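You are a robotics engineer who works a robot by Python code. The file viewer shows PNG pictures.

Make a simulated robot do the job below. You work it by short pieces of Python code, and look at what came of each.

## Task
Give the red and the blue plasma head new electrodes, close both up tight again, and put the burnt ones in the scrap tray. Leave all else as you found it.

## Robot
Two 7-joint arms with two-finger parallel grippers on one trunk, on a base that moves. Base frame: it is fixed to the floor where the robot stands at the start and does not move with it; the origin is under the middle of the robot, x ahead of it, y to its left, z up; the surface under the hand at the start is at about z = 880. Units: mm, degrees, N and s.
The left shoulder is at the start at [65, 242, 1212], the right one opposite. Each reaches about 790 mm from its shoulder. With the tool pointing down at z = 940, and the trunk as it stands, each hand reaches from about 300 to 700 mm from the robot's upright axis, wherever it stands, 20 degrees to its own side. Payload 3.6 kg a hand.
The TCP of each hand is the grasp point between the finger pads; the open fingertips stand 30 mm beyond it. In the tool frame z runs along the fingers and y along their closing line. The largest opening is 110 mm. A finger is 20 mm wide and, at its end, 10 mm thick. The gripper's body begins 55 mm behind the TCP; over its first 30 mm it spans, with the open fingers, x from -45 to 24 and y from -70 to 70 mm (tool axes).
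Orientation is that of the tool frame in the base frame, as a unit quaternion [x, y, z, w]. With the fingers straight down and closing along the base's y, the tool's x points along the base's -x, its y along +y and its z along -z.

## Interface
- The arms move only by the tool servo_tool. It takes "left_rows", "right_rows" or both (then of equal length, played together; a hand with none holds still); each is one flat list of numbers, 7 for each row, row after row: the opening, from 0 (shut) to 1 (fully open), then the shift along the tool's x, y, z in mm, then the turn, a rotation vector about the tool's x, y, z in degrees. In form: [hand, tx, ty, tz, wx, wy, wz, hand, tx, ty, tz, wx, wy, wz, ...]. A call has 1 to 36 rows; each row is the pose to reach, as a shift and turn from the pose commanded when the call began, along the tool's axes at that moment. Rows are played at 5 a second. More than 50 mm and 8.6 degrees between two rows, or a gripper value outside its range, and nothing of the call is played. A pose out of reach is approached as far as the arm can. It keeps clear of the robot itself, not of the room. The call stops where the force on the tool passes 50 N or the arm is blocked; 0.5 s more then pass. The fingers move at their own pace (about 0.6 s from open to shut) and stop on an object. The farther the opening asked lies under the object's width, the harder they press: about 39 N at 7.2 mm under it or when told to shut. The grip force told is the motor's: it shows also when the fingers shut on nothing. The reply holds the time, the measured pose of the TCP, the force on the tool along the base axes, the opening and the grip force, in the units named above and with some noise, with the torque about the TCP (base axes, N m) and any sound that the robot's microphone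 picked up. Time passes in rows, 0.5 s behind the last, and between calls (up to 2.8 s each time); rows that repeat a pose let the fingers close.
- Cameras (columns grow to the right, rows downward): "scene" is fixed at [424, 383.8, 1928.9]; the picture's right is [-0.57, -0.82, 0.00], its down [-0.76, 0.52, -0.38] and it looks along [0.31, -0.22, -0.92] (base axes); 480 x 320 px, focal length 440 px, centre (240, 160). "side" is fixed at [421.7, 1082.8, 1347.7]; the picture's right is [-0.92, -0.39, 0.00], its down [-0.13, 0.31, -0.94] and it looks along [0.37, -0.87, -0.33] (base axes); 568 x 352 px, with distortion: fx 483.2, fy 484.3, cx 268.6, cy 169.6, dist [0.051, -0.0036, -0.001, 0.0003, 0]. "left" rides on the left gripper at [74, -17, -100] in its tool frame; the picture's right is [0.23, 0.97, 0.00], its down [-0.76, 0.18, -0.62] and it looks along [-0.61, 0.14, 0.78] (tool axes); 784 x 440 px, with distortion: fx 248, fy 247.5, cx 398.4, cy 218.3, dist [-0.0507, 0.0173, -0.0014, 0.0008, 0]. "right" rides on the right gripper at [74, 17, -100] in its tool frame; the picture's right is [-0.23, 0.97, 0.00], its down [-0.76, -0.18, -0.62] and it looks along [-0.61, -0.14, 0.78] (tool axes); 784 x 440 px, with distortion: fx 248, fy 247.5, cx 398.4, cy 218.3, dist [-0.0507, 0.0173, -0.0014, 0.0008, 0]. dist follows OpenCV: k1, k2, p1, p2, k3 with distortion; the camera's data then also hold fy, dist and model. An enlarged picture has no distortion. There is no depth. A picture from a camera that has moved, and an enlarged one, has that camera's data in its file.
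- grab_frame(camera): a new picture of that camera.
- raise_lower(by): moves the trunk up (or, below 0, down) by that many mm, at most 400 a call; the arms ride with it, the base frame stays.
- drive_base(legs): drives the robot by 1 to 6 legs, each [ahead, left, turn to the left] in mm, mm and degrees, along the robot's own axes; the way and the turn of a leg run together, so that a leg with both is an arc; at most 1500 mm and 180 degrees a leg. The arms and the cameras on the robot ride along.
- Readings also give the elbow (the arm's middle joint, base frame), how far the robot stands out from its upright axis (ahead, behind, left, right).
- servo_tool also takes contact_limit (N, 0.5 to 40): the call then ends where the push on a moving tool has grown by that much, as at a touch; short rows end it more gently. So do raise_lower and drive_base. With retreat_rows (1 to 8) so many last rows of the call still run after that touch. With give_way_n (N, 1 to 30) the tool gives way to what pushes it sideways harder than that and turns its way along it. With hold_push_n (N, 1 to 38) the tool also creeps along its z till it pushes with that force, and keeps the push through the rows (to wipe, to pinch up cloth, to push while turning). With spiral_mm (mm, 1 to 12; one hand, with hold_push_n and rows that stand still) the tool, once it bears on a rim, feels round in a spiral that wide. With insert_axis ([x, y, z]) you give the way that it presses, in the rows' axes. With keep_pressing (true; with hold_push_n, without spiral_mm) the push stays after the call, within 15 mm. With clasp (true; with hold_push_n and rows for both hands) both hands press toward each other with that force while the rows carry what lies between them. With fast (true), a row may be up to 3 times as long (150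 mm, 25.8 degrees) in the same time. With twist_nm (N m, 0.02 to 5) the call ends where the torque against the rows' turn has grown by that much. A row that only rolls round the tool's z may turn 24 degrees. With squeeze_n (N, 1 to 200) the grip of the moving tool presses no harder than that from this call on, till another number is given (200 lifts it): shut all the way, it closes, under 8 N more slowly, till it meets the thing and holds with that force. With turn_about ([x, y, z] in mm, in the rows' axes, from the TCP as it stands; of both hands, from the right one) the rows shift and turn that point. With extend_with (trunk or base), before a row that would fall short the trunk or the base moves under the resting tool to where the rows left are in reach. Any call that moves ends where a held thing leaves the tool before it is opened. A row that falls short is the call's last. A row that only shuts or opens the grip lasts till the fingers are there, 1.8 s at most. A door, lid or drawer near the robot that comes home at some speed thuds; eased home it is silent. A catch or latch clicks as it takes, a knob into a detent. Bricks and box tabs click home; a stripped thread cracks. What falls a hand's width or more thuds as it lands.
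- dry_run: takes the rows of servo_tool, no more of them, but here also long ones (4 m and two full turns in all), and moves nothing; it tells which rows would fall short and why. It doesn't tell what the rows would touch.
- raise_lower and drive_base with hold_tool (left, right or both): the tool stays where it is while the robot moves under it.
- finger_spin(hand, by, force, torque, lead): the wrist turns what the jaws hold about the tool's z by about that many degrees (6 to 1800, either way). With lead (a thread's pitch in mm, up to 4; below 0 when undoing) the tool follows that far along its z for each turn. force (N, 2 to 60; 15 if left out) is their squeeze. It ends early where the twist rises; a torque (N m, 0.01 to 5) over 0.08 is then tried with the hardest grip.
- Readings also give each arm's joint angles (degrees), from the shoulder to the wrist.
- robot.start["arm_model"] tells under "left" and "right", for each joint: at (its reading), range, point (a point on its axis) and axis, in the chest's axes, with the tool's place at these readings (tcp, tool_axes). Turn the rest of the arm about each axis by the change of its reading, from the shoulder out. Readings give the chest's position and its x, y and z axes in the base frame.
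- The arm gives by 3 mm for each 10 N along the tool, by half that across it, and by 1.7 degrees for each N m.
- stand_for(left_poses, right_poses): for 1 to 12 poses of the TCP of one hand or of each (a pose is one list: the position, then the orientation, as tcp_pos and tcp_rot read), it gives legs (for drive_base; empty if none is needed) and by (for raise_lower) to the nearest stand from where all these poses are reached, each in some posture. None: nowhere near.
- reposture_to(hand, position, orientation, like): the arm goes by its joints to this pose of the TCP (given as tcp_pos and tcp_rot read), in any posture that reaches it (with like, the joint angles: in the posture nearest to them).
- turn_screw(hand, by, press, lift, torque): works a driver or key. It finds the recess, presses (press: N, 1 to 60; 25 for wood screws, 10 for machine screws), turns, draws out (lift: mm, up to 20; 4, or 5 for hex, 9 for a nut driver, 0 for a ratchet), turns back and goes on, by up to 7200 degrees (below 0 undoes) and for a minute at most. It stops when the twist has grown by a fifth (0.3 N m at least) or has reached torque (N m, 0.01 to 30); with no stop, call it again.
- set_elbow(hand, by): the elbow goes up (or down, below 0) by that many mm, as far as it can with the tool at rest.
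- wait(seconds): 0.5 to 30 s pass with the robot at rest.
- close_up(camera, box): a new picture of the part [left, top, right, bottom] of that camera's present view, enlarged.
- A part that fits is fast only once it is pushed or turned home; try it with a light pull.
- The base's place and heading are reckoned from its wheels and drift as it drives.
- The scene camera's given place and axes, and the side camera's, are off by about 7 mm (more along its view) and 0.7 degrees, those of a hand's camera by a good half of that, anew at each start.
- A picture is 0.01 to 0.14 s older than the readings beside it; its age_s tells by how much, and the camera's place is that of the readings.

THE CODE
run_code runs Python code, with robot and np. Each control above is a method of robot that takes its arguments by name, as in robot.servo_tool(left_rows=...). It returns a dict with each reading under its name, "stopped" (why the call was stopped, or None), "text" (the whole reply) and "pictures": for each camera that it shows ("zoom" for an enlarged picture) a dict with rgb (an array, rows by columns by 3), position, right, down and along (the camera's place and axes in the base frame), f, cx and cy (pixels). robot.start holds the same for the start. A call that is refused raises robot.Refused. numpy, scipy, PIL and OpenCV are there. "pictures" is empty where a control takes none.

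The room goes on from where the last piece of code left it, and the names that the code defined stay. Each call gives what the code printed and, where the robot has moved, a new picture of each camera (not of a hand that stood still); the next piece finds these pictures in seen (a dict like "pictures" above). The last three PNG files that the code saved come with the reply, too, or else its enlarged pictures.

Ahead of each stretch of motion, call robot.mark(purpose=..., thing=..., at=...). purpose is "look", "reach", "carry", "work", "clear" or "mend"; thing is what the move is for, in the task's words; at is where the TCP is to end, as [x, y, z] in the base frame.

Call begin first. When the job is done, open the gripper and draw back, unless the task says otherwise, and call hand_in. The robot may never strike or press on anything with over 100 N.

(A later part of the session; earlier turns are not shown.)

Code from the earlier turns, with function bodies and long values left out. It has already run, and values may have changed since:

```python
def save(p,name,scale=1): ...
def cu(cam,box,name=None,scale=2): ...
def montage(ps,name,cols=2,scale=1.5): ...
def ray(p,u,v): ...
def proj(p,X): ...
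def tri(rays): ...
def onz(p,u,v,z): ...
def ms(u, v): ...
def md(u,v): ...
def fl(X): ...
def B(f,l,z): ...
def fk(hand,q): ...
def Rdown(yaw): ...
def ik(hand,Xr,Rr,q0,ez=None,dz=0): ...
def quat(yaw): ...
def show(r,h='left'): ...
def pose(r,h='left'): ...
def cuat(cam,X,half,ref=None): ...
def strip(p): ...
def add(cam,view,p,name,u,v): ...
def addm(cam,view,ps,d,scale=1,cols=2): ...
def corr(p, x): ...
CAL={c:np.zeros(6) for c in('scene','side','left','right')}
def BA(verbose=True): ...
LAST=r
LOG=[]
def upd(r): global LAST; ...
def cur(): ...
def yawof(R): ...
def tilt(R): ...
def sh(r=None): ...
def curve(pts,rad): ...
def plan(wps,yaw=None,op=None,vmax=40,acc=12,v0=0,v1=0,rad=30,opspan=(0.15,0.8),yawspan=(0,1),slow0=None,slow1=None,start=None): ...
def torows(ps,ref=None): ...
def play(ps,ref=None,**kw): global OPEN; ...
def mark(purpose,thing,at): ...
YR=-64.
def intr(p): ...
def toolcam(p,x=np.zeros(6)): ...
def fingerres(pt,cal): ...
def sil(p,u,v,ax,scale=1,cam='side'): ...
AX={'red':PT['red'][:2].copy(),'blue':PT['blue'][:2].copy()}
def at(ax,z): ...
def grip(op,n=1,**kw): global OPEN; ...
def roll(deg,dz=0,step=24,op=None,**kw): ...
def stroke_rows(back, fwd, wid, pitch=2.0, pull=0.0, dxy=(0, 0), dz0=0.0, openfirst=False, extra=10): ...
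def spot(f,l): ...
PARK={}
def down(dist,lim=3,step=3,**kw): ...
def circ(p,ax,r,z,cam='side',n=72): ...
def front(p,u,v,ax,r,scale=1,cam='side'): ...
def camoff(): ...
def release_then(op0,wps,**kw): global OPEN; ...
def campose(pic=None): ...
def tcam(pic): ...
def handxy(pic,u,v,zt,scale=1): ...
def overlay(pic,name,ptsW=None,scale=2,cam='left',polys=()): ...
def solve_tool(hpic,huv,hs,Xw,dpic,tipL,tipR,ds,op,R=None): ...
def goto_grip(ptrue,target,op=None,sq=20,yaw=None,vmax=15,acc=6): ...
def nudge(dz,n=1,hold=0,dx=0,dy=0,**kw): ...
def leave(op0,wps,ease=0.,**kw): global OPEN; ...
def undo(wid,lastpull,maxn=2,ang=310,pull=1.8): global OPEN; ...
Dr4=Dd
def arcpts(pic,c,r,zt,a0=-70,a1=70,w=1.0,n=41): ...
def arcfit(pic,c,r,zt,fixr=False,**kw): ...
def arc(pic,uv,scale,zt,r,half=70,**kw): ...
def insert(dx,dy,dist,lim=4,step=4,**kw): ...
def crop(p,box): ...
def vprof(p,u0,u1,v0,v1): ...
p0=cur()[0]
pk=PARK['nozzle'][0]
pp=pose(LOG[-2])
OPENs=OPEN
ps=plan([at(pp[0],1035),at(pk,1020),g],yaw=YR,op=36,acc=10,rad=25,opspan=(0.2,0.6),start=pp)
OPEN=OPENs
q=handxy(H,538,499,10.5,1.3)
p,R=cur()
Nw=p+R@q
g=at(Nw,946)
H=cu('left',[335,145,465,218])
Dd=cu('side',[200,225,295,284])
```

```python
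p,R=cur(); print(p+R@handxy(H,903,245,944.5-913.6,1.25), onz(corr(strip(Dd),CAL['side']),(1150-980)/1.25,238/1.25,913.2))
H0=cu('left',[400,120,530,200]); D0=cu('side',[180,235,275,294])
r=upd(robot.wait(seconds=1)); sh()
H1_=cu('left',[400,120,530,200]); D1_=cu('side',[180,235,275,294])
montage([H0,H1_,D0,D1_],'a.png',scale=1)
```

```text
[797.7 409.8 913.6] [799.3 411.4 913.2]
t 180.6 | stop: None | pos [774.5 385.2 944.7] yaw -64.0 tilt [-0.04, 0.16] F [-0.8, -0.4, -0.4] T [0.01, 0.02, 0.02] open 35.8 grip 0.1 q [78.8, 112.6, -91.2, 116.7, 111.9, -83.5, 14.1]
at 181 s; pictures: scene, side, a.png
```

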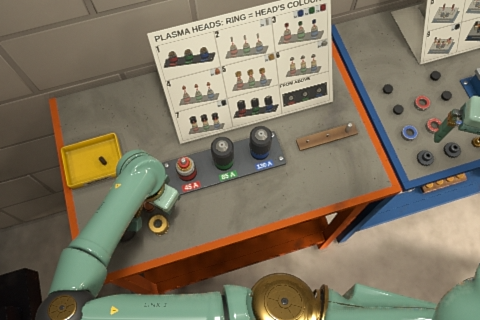

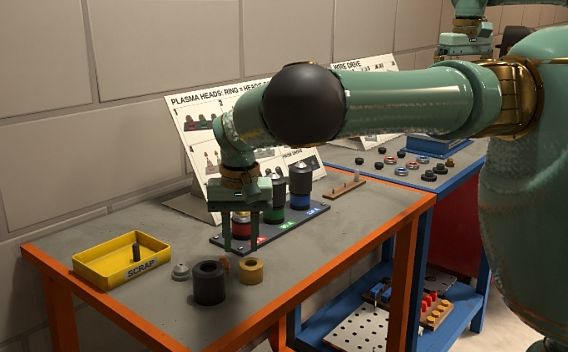

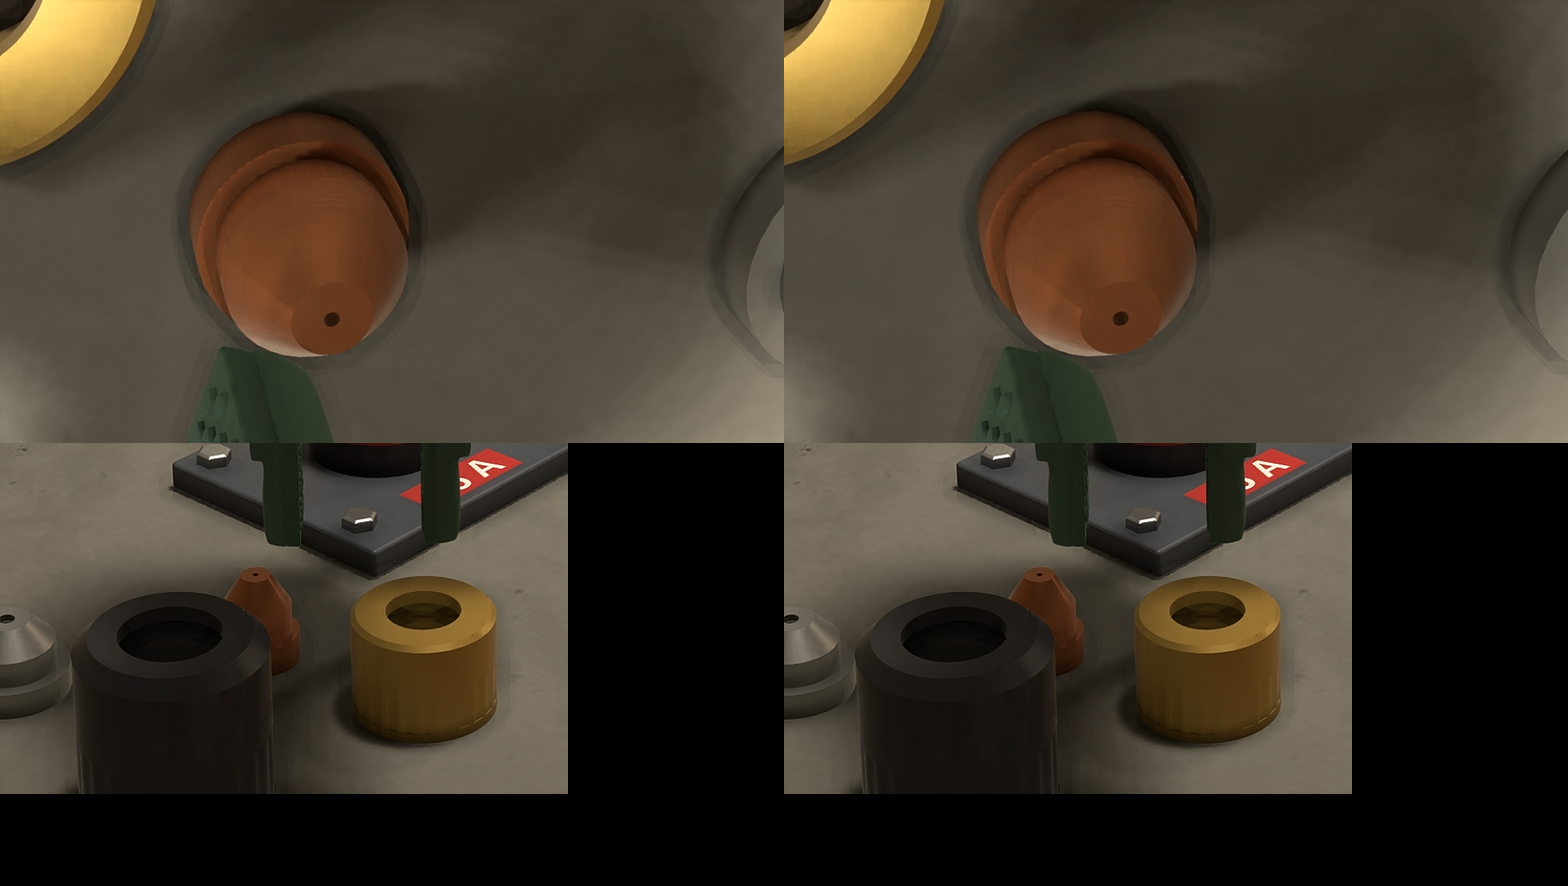

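```python
Nw=np.array([797.9,410.0,913.6]); g=at(Nw,945)
mark('mend','nozzle of the red plasma head',at(Nw,921))
r=play(plan([g],yaw=-46,op=34,vmax=10,acc=4))
H=cu('left',[335,145,465,218]); Dd=cu('side',[180,225,275,284]); montage([H,Dd],'a.png',scale=1.25)
```

```text
t 182.1 | stop: None | pos [799.3 409.9 947.6] yaw -45.9 tilt [0.11, -0.04] F [0.7, -0.2, 0.0] T [0.0, 0.0, -0.03] open 33.9 grip 0.0 q [78.0, 112.9, -90.5, 110.1, 114.6, -82.8, 24.4]
    ["left joints allow a turn about the tool's z of: [200.0, -150.0]"]
    rows 6 err [1.4, -0.1, 2.6]
at 182 s; pictures: scene, left, side, a.png
```

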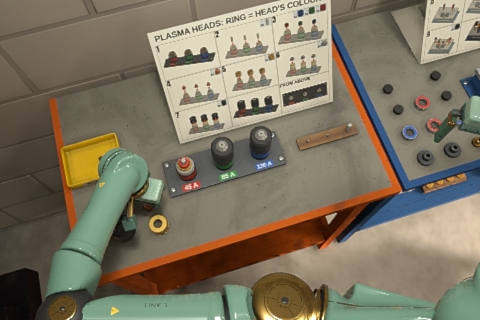

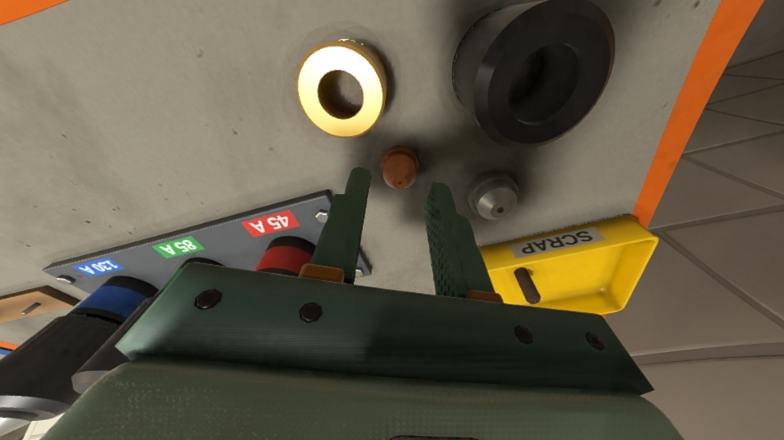

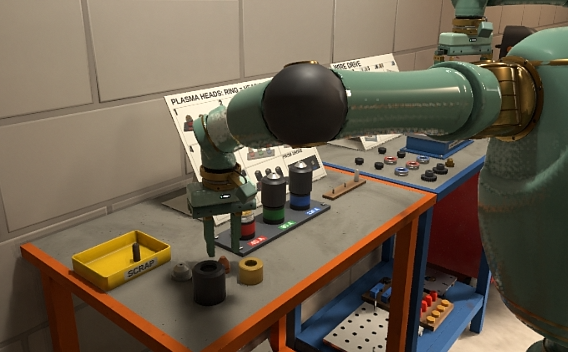

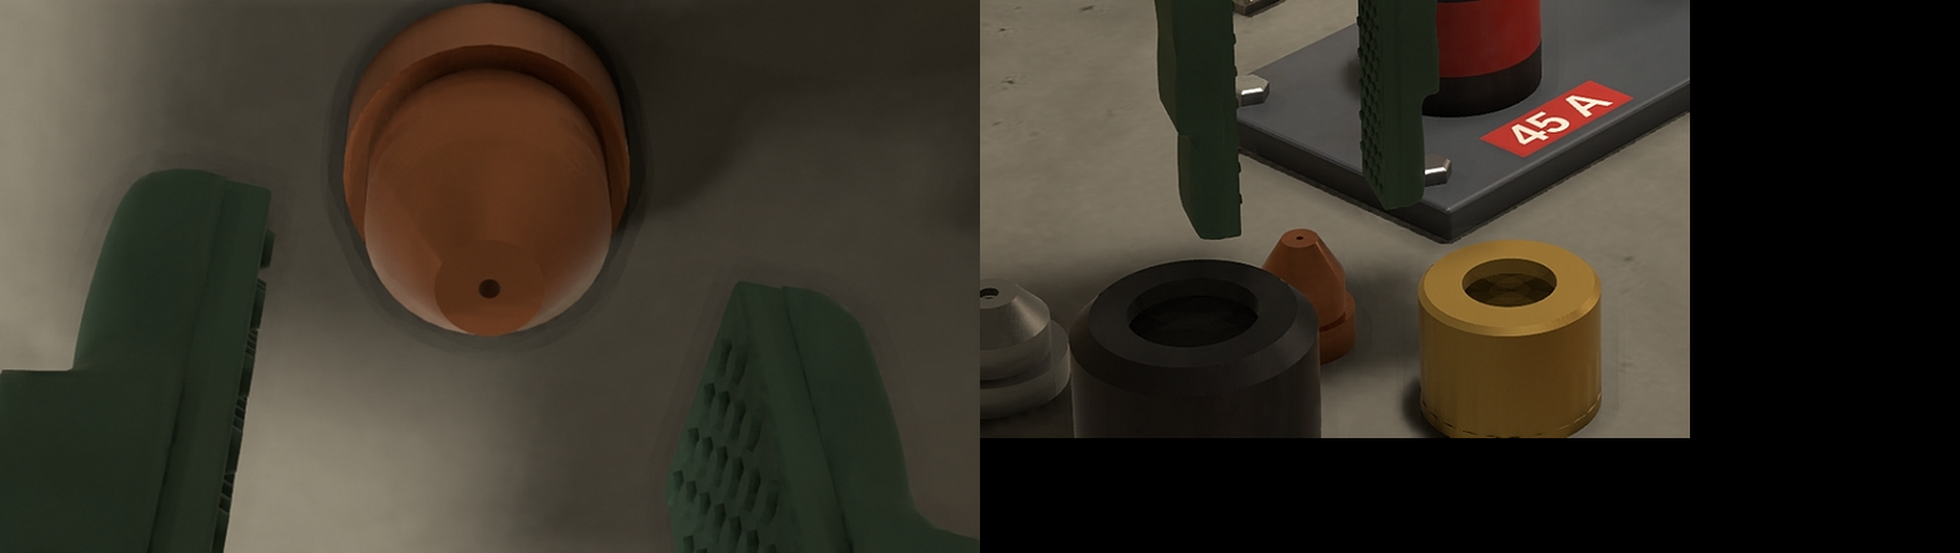

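```python
def sideat(pic,u,v,scale,z): return onz(corr(strip(pic),CAL['side']),(u+.5)/scale-.5,(v+.5)/scale-.5,z)
Nw=sideat(Dd,1299.5-980,238,1.25,913.2)
pt_,e=solve_tool(H,(489,288),1.25,Nw,Dd,(1240-980,237),(1385-980,208),1.25,33.9); print(Nw,pt_,e,cur()[1].T@(Nw-pt_))
print('flange top arc',arc(H,(488,45),1.25,pt_[2]-(913.2-19.1),12.75))
```

```text
[799.3 411.4 913.2] [798.5 411.  946.4] [ 0.   0.  -0.2 -1.2  0.2  1.3] [-0.2  0.8 33.2]
flange top arc ([-0.35, 1.17], [-0.59, 0.92, 12.96, 0.03])
at 182 s; pictures: none, as the robot has not moved
```

```python
g=at(Nw,913.2+6.8)
r=goto_grip(pt_,g,op=31,sq=20,vmax=9,acc=4)
H=cu('left',[335,160,465,233]); save(H,'a.png',1)
```

```text
t 184.1 | stop: None | pos [799.1 412.2 920.7] yaw -46.1 tilt [-0.06, 0.15] F [0.2, -0.3, 0.2] T [0.0, -0.01, 0.01] open 20.6 grip 15.1 q [77.0, 111.0, -94.4, 108.4, 111.3, -77.2, 22.6]
    ["left joints allow a turn about the tool's z of: [200.0, -150.0]"]
    rows 7 err [-0.22, 0.83, 0.7]
at 184 s; pictures: scene, left, side, a.png
```

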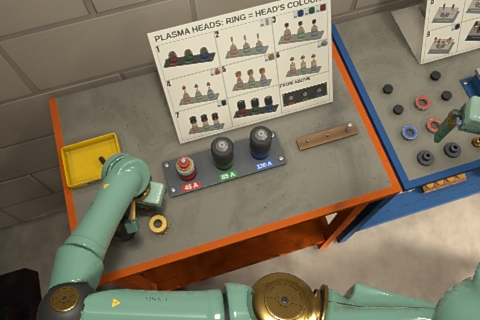

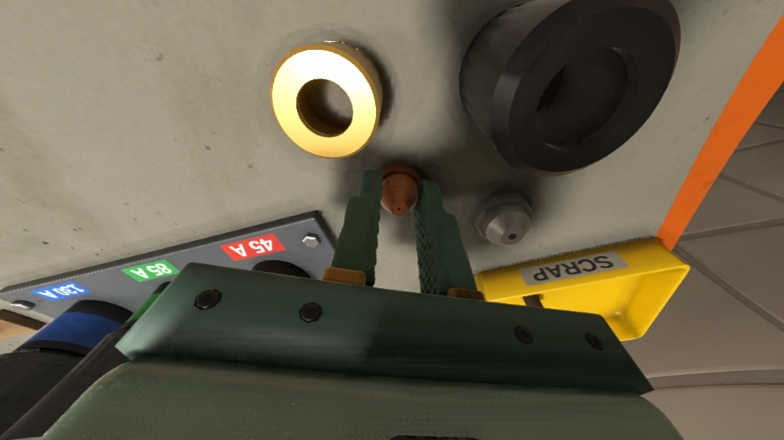

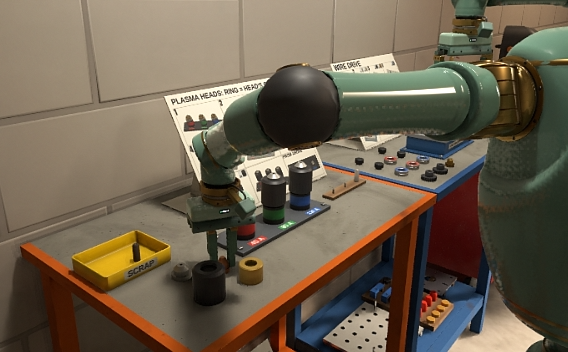

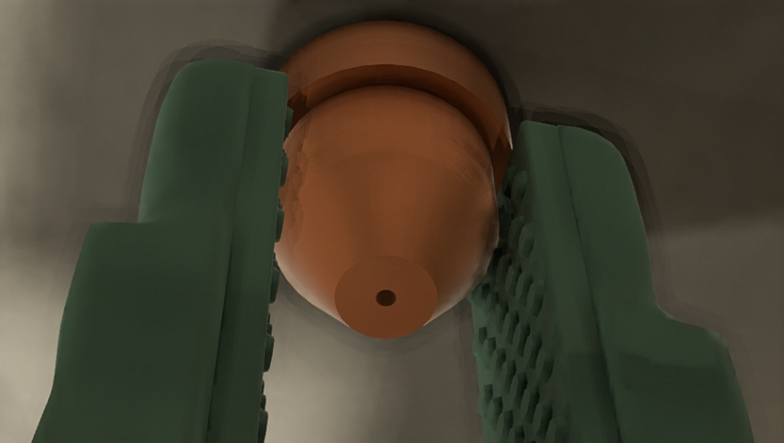

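```python
p0=cur()[0]; g=at(AX['red'],1024)
mark('carry','nozzle of the red plasma head',at(AX['red'],1002))
r=play(plan([at(p0,1040),at(AX['red'],1046),g],yaw=YR,vmax=30,acc=7,rad=35,yawspan=(0.3,0.9)))
H=cu('left',[335,125,465,215]); Dd=cu('side',[195,170,290,229]); save(H,'a.png',1.5); save(Dd,'b.png',2)
```

```text
t 187.0 | stop: None | pos [ 819.5  286.5 1024. ] yaw -64.0 tilt [0.26, -0.02] F [-1.2, -1.1, -1.0] T [0.01, -0.02, 0.0] open 20.5 grip 18.5 q [72.4, 95.8, -65.7, 108.3, 126.2, -107.4, 32.9]
    ["left joints allow a turn about the tool's z of: [200.0, -140.0]"]
    rows 13 err [0.9, -1.2, 0.0]
at 187 s; pictures: scene, left, side, a.png, b.png
```

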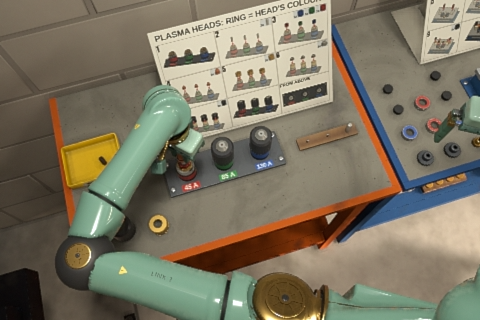

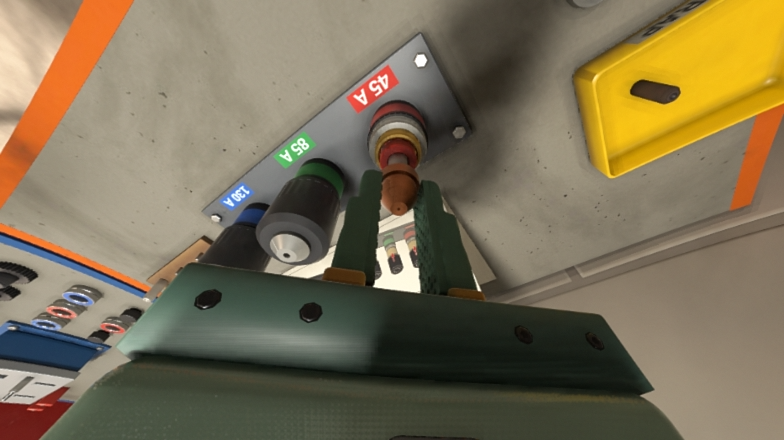

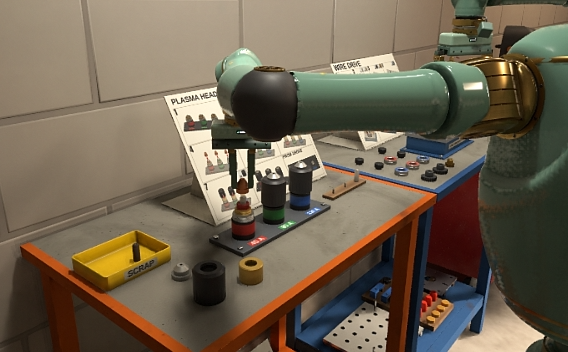

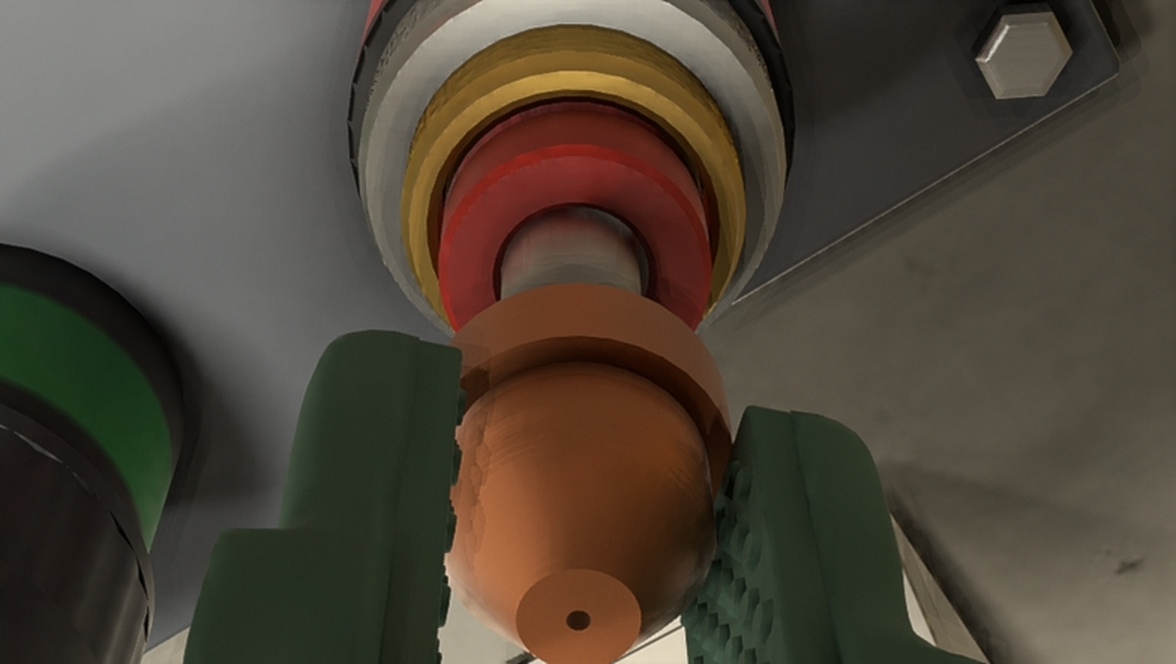

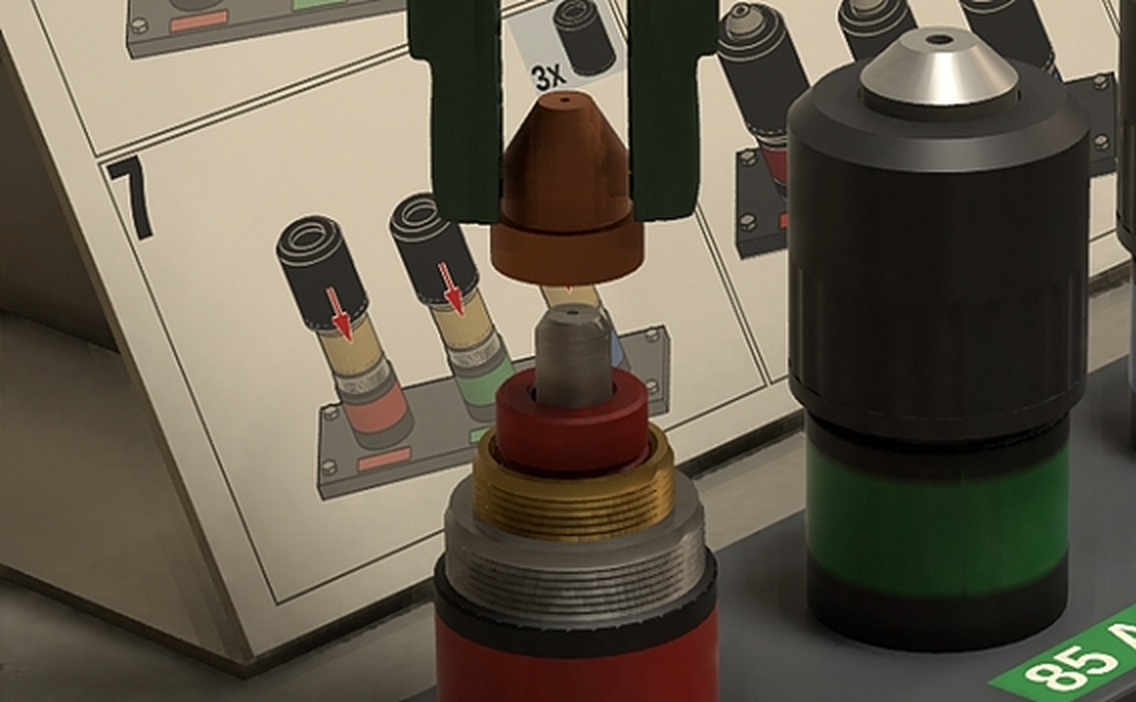

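```python
a=AX['red']; zt=front(Dd,565,222,a,9.6,2)+24; ztop=sil(Dd,565,99,a,2); print(zt,ztop,'bottom',front(Dd,567,287,a,12.75,2),sil(Dd,567.5,262,a,2))
zn=zt-ztop[1]
print('tip',handxy(H,578,620,zn,1.5),'flange top',arc(H,(579,336),1.5,zn+19.1,12.8,half=50),'flange bot',arc(H,(579,283),1.5,zn+28.4,12.8,half=50))
for nm,uv,z,rr in [('sock in',(576,91),957,14.2),('sock out',(576,71),957,16.0),('sock base',(576,25),946.2,17.0)]:
    print(nm,arc(H,uv,1.5,zt-z,rr))
```

```text
1025.0 [  -0. 1019.] bottom 990.8 [ -0.2 990.1]
tip [-0.2 -0.2  6. ] flange top ([-0.39, 0.29], [-0.31, -0.15, 12.64, 0.02]) flange bot ([-0.53, 0.4], [-0.63, -0.12, 12.81, 0.02])
sock in ([1.13, 0.07], [1.1, -0.45, 14.31, 0.02])
sock out ([1.2, 0.09], [1.08, -0.44, 16.05, 0.02])
sock base ([0.86, 0.26], [0.89, -0.46, 16.99, 0.03])
at 187 s; pictures: none, as the robot has not moved
```

```python
mark('work','nozzle onto the red plasma head',at(AX['red'],1001))
r=insert(1.65,-0.35,29,lim=5)
Dd=cu('side',[195,170,290,229]); bx=(215,95,355,275); montage([crop(x,bx) for x in (Dr4,Dd)],'a.png',cols=2,scale=3.5)
```

```text
t 189.1 | stop: stopped in row 8 (left hand): the force on the tool changed by as much as was asked; the commanded pose now lies on the row's line, as far along as the tool got | pos [ 818.5  286.8 1001.3] yaw -64.0 tilt [0.19, -0.12] F [0.0, -0.1, -0.2] T [-0.02, 0.03, 0.0] open 20.5 grip 18.9 q [70.4, 95.9, -68.0, 108.4, 122.5, -101.8, 30.2]
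    ["left joints allow a turn about the tool's z of: [200.0, -140.0]", "stopped in row 8 (left hand): the force on the tool changed by as much as was asked; the commanded pose now lies on the row's line, as far along as the tool got"]
    went 22.7
at 189 s; pictures: scene, left, side, a.png
```

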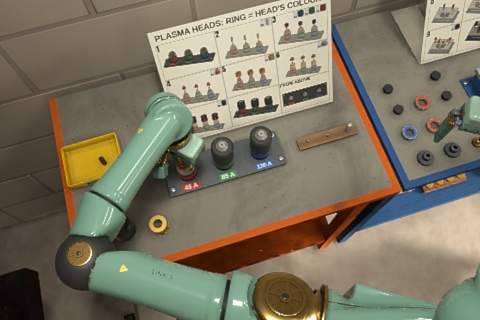

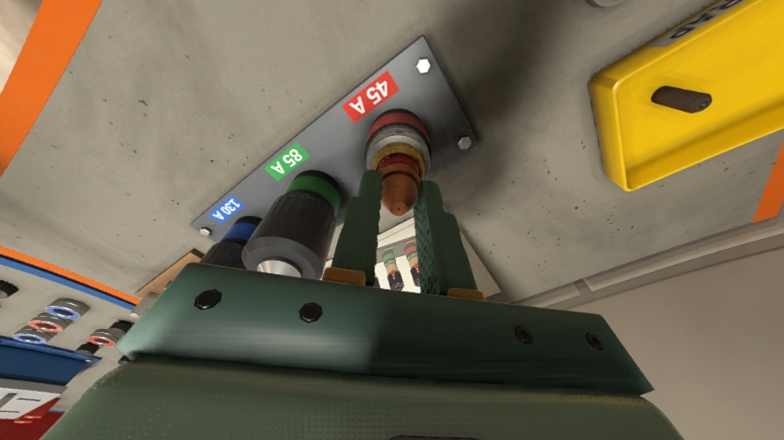

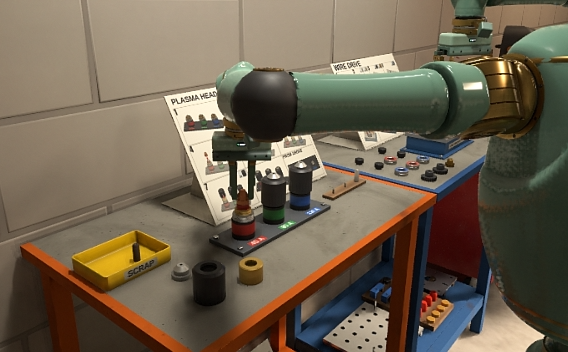

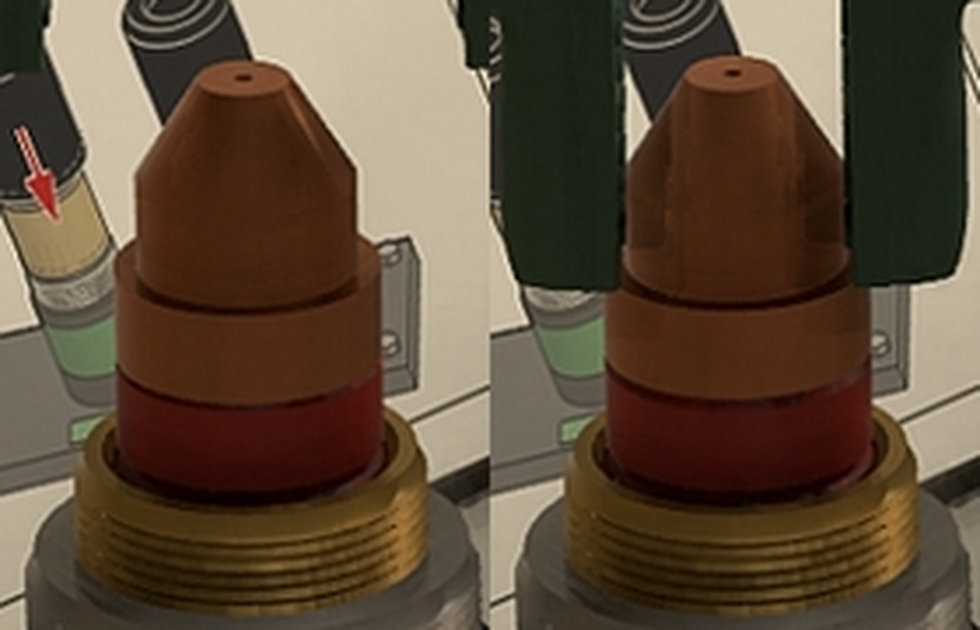

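```python
def let_go(op0,wps,dz=0.,clear=22,**kw):
    global OPEN
    p,R=cur(); p1=p-np.array([0,0,dz]); first=[(OPEN,p1,R)] if abs(dz)>0.05 else []
    first.append((op0,p1,R)); OPEN=op0
    return play(first+plan(wps,start=(p1,R),slow0=(clear,10),**kw))
p0=cur()[0]; pk=PARK['brass'][0]; g=at(pk,950)
mark('reach','brass cap of the red plasma head',pk)
r=let_go(36,[at(p0,1052),at(pk,1030),g],dz=0.6,yaw=0,op=58,vmax=32,acc=7,rad=28,yawspan=(0.15,0.85),opspan=(0.2,0.6))
H=cu('left',[335,125,465,215]); Dd=cu('side',[195,170,290,229]); montage([H,Dd],'a.png',scale=1.25)
```

```text
t 193.3 | stop: None | pos [740.8 415.  951.3] yaw 0.2 tilt [0.0, -0.11] F [-0.6, 0.2, 0.0] T [-0.04, 0.0, 0.0] open 57.8 grip 0.2 q [71.3, 120.5, -89.7, 122.7, 110.3, -75.7, 73.3]
    ["left joints allow a turn about the tool's z of: [260.0, -100.0]"]
    rows 18 err [-1.7, 1.0, 1.3]
at 193 s; pictures: scene, left, side, a.png
```

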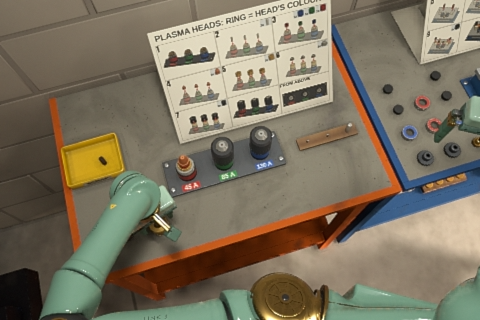

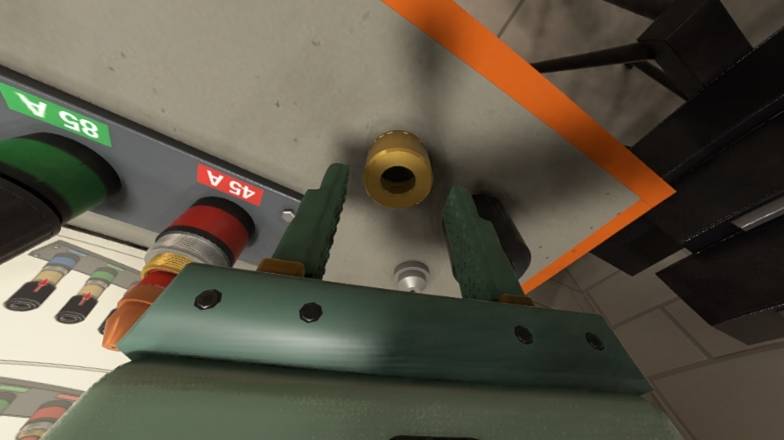

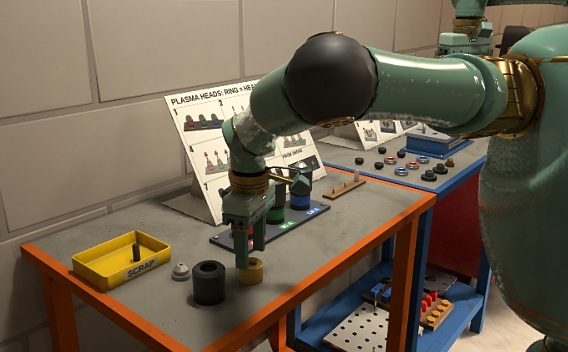

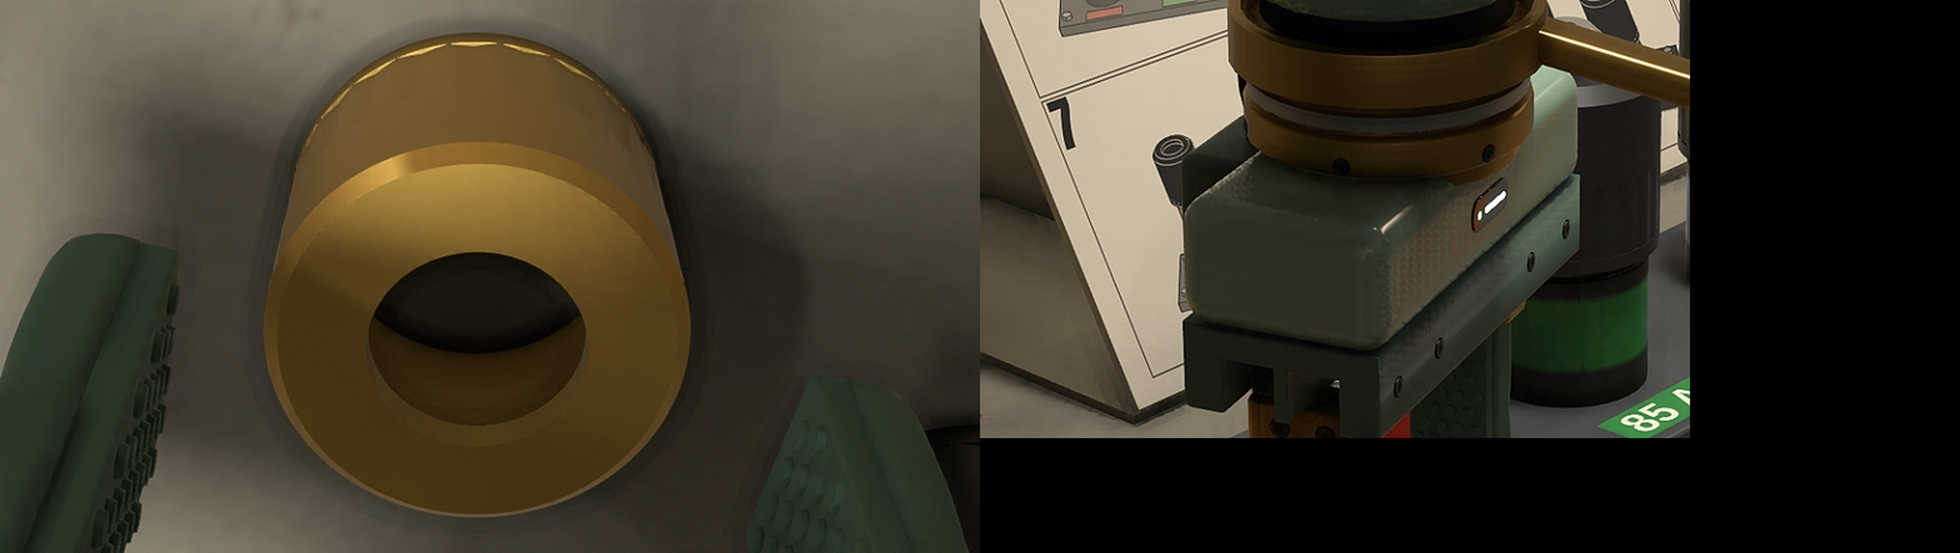

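```python
ztop=951.3-915+(977.4-981)
c1=arc(H,(477,252),1.25,ztop,11.3)[1]; c2=arc(H,(477,164),1.25,ztop,19.9,half=100)[1]; print(ztop,c1,c2)
p,R=cur(); g=p+R@np.array([(c1[0]+c2[0])/2,(c1[1]+c2[1])/2,951.3-915.5]); print(g)
assert np.hypot(*c1[:2])<4
r=goto_grip(p,g,op=54,sq=25,vmax=11,acc=4)
```

```text
32.69999999999993 [0.25, -0.55, 10.99, 0.01] [0.24, -0.55, 19.78, 0.02]
[740.6 414.4 915.5]
t 195.7 | stop: None | pos [741.3 412.5 913.3] yaw 0.1 tilt [-0.23, -0.11] F [0.9, 0.5, 0.7] T [-0.05, -0.02, -0.02] open 42.1 grip 23.2 q [71.8, 117.3, -96.0, 120.8, 104.5, -69.8, 72.9]
    ["left joints allow a turn about the tool's z of: [250.0, -100.0]"]
    rows 8 err [0.74, -1.88, -2.2]
at 196 s; pictures: scene, left, side
```

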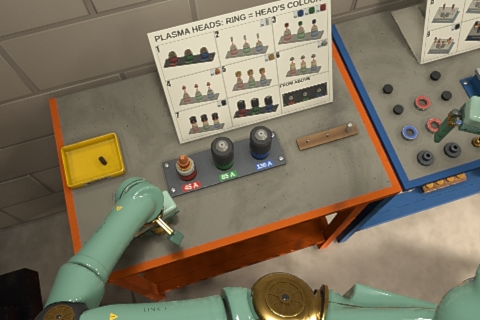

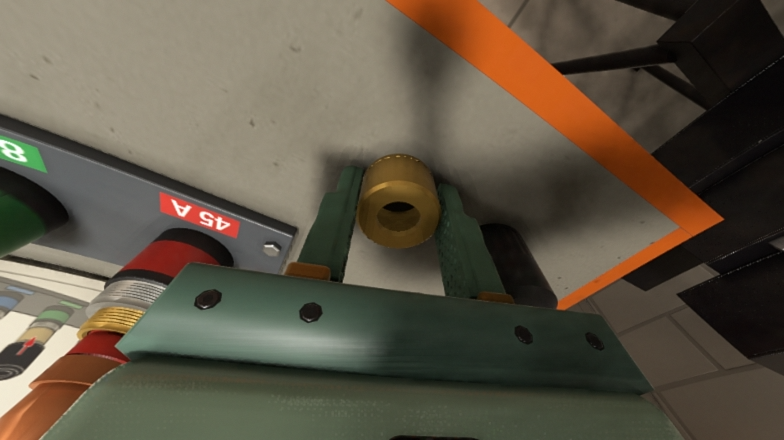

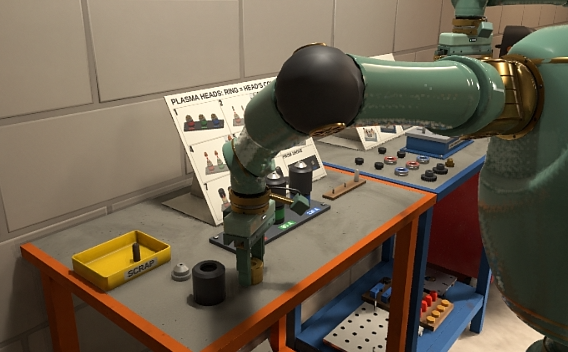

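```python
p0=cur()[0]; g=at(AX['red'],1032)
mark('carry','brass cap of the red plasma head',at(AX['red'],983))
r=play(plan([at(p0,1045),at(AX['red'],1052),g],yaw=62,vmax=30,acc=7,rad=35,yawspan=(0.25,0.92)))
H=cu('left',[315,105,485,255]); Dd=cu('side',[195,170,290,229]); save(H,'a.png',1.5); save(Dd,'b.png',2)
```

```text
t 199.2 | stop: None | pos [ 819.3  289.2 1034.2] yaw 62.0 tilt [0.26, 0.02] F [0.5, -0.4, -1.4] T [0.02, -0.02, -0.01] open 42.1 grip 23.4 q [40.3, 100.2, -37.2, 108.4, 127.8, -100.6, 154.9]
    ["left joints allow a turn about the tool's z of: [330.0, -70.0]"]
    rows 15 err [0.7, 1.5, 2.2]
at 199 s; pictures: scene, left, side, a.png, b.png
```

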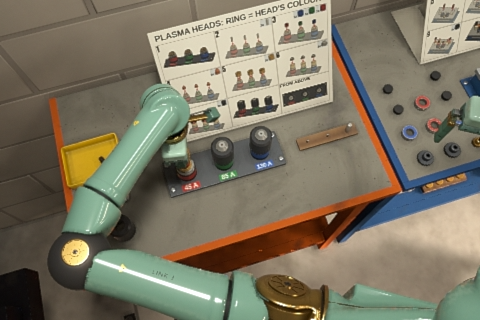

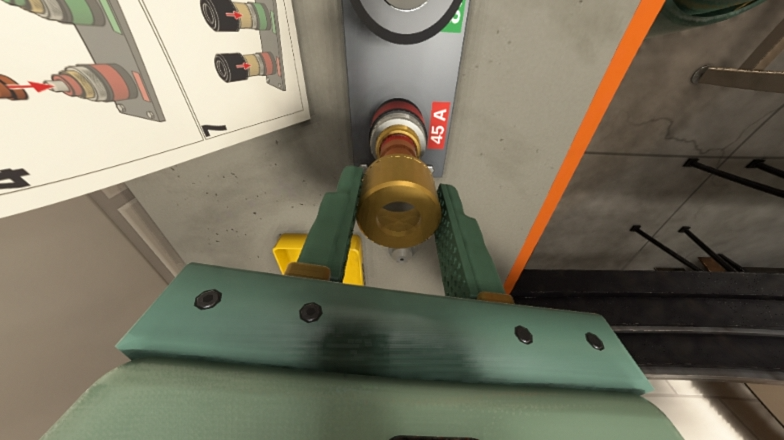

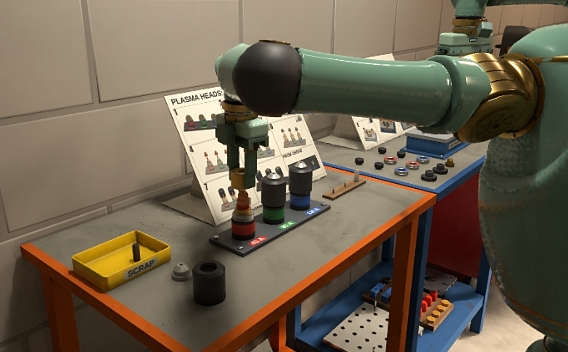

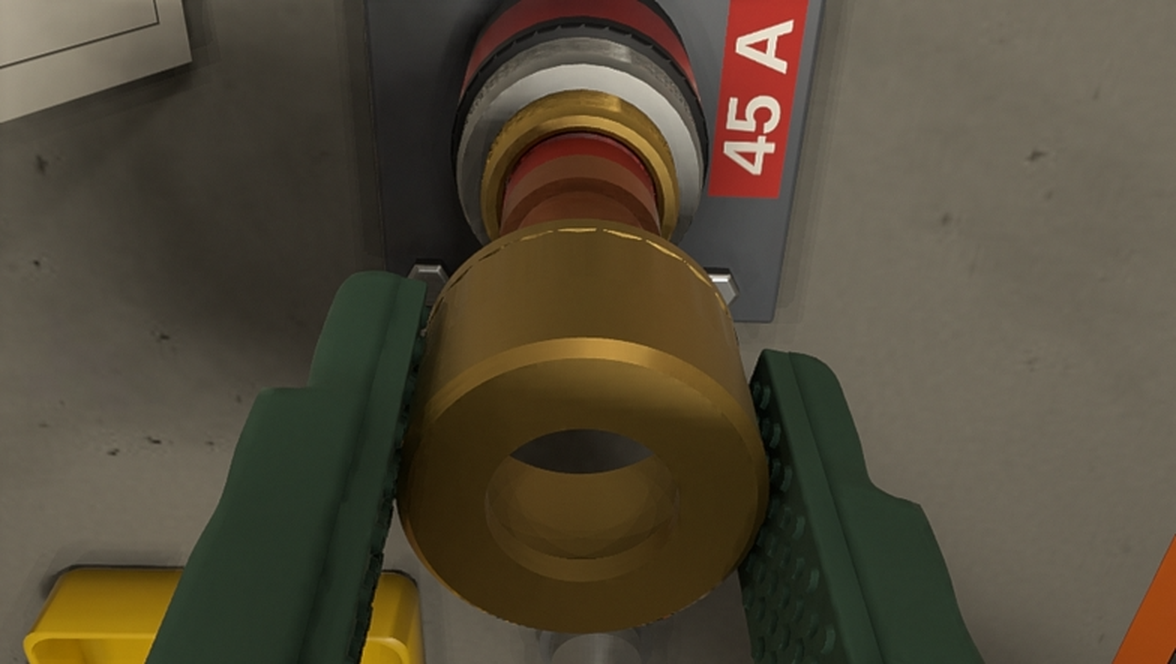

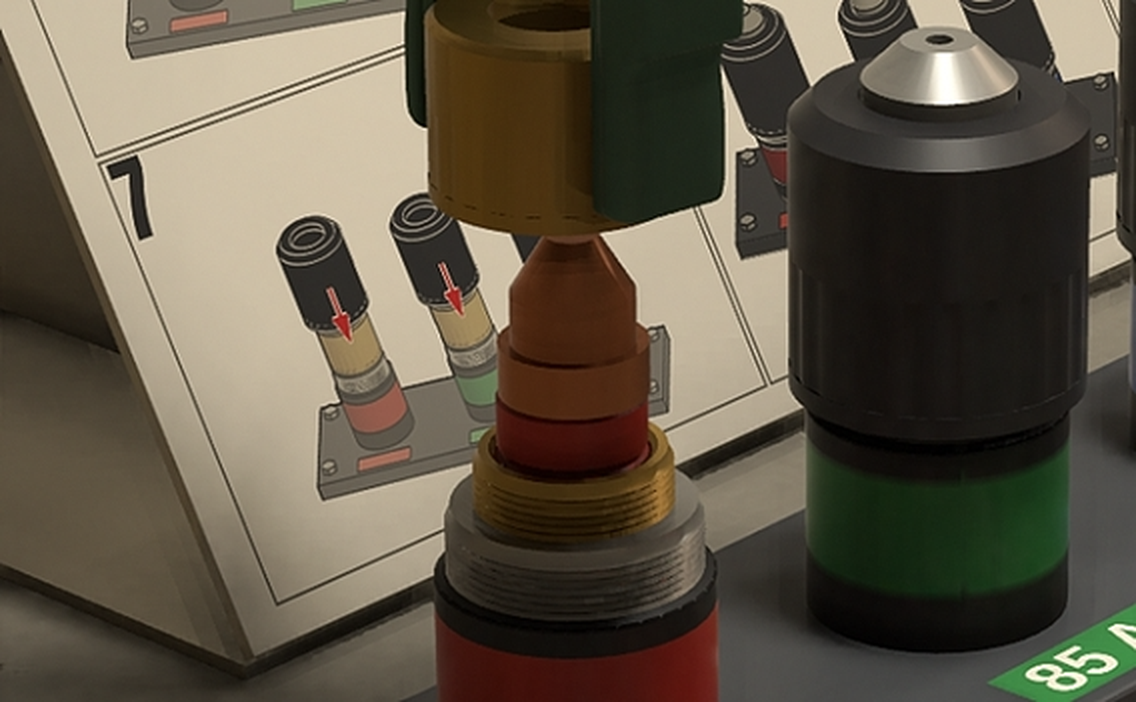

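```python
a=AX['red']; zb=front(Dd,553,234,a,21,2); print('bottom z',zb,'left edge',sil(Dd,429,190,a,2),sil(Dd,425,30,a,2))
for ztp in (-3.,-5.):
    print('ztop',ztp,'top',arc(H,(583,358),1.5,ztp,19.8,half=80)[1],'bottom',arc(H,(583,218),1.5,ztp+33.4,21.3,half=50)[1])
    zt=zb+33.4+ztp
    for nm,uv,z,rr in [('sock in',(580,127),957,14.2),('sock base',(580,89),946.2,17.0),('thr top',(580,63),946.2,21.0),('nozzle fl',(580,178),976.2,12.75)]:
        print('  ',nm,arc(H,uv,1.5,zt-z,rr)[1])
```

```text
bottom z 1003.5 left edge [ -22.8 1003.5] [ -22.7 1031.6]
ztop -3.0 top [-0.34, -0.32, 19.74, 0.03] bottom [-1.99, 0.07, 21.79, 0.04]
   sock in [0.81, -0.25, 14.37, 0.03]
   sock base [0.84, -0.1, 16.86, 0.06]
   thr top [0.6, -0.14, 21.14, 0.03]
   nozzle fl [1.37, -0.49, 12.9, 0.04]
ztop -5.0 top [1.22, -0.67, 19.33, 0.03] bottom [-0.78, -0.21, 21.43, 0.03]
   sock in [1.64, -0.45, 14.21, 0.02]
   sock base [1.66, -0.3, 16.65, 0.07]
   thr top [1.4, -0.33, 20.91, 0.04]
   nozzle fl [2.21, -0.67, 12.82, 0.04]
at 199 s; pictures: none, as the robot has not moved
```

```python
mark('work','brass cap onto the red plasma head',at(AX['red'],983))
r=insert(1.8,0.05,56,lim=5,step=5)
Dd=cu('side',[195,170,290,229]); save(Dd,'b.png',2)
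```

```text
t 202.2 | stop: stopped in row 12 (left hand): the force on the tool changed by as much as was asked; the commanded pose now lies on the row's line, as far along as the tool got | pos [817.6 286.9 982.8] yaw 62.1 tilt [0.22, -0.14] F [1.6, -1.5, 0.1] T [-0.01, 0.0, 0.04] open 42.1 grip 23.2 q [37.7, 98.0, -42.6, 108.2, 119.8, -91.1, 151.7]
    ["left joints allow a turn about the tool's z of: [320.0, -20.0]", "stopped in row 12 (left hand): the force on the tool changed by as much as was asked; the commanded pose now lies on the row's line, as far along as the tool got"]
    went 51.4
at 202 s; pictures: scene, left, side, b.png
```

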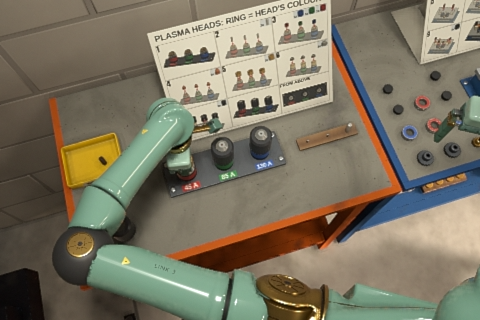

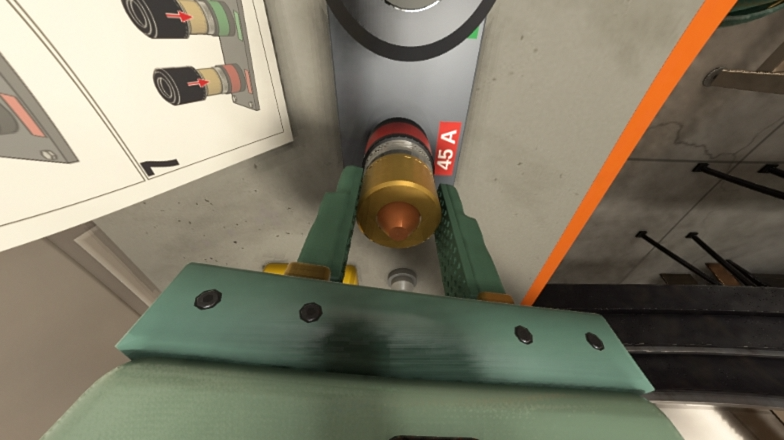

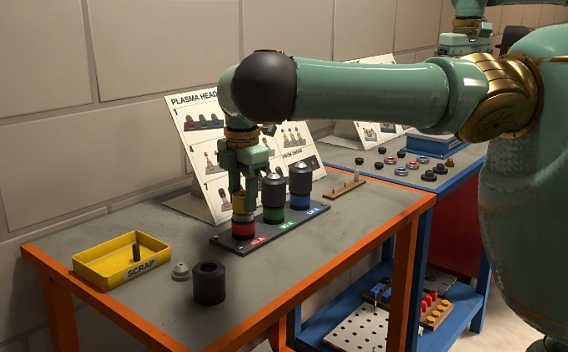

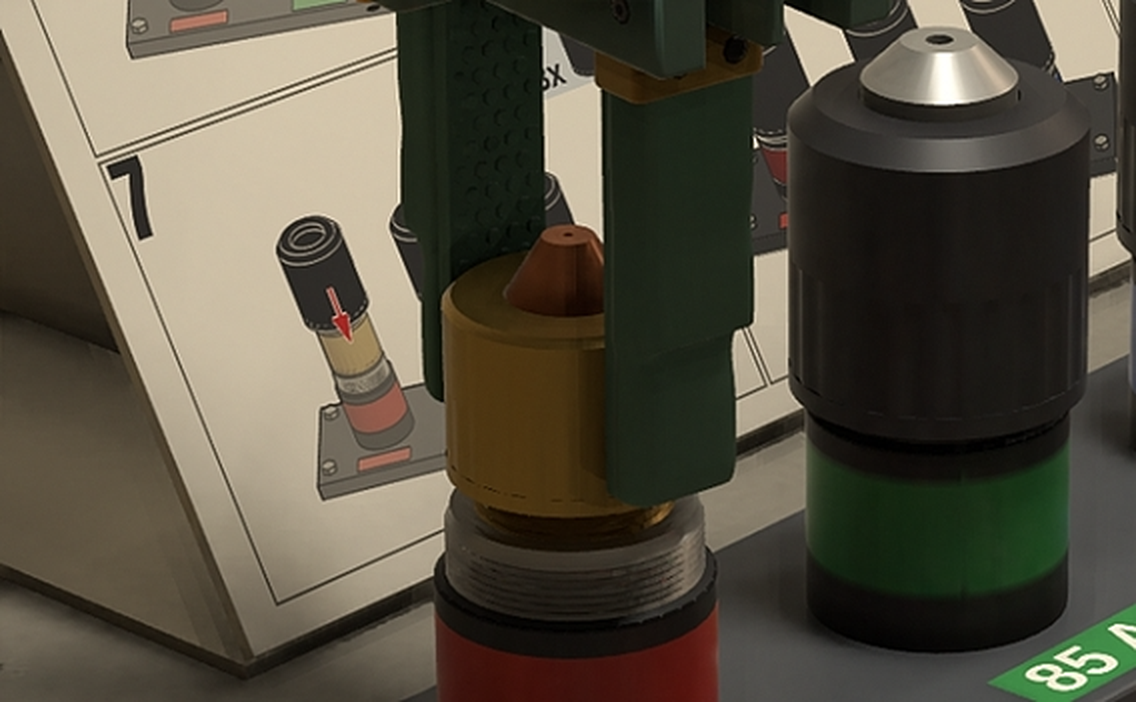

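```python
def fwd(ang,pre=0.,pitch=2.,step=23.9,**kw):
    n=int(np.ceil(abs(ang)/step)); rows=[0,0,0,pre,0,0,0] if pre else []
    for i in range(1,n+1): rows+=[0,0,0,pre+pitch*ang*i/n/360,0,0,ang*i/n]
    z0=cur()[0][2]; q0=LAST['left_joint angles'][6]
    r=upd(robot.servo_tool(left_rows=[float(x) for x in rows],**kw)); sh(); print('    sank',round(z0-cur()[0][2],1),'turned',round(q0-r['left_joint angles'][6],1)); return r
r=fwd(310,pre=2,twist_nm=0.15)
Dd=cu('side',[195,170,290,229]); save(Dd,'b.png',2)
```

```text
t 205.5 | stop: None | pos [818.6 287.5 981.4] yaw 112.2 tilt [0.29, -0.19] F [4.5, -1.6, 2.9] T [-0.01, 0.05, 0.03] open 42.0 grip 22.8 q [52.3, 96.1, -56.0, 108.0, 118.5, -93.4, -157.2]
    ["left joints allow a turn about the tool's z of: [10.0, -330.0]"]
    sank 1.4 turned 308.9
at 205 s; pictures: scene, left, side, b.png
```

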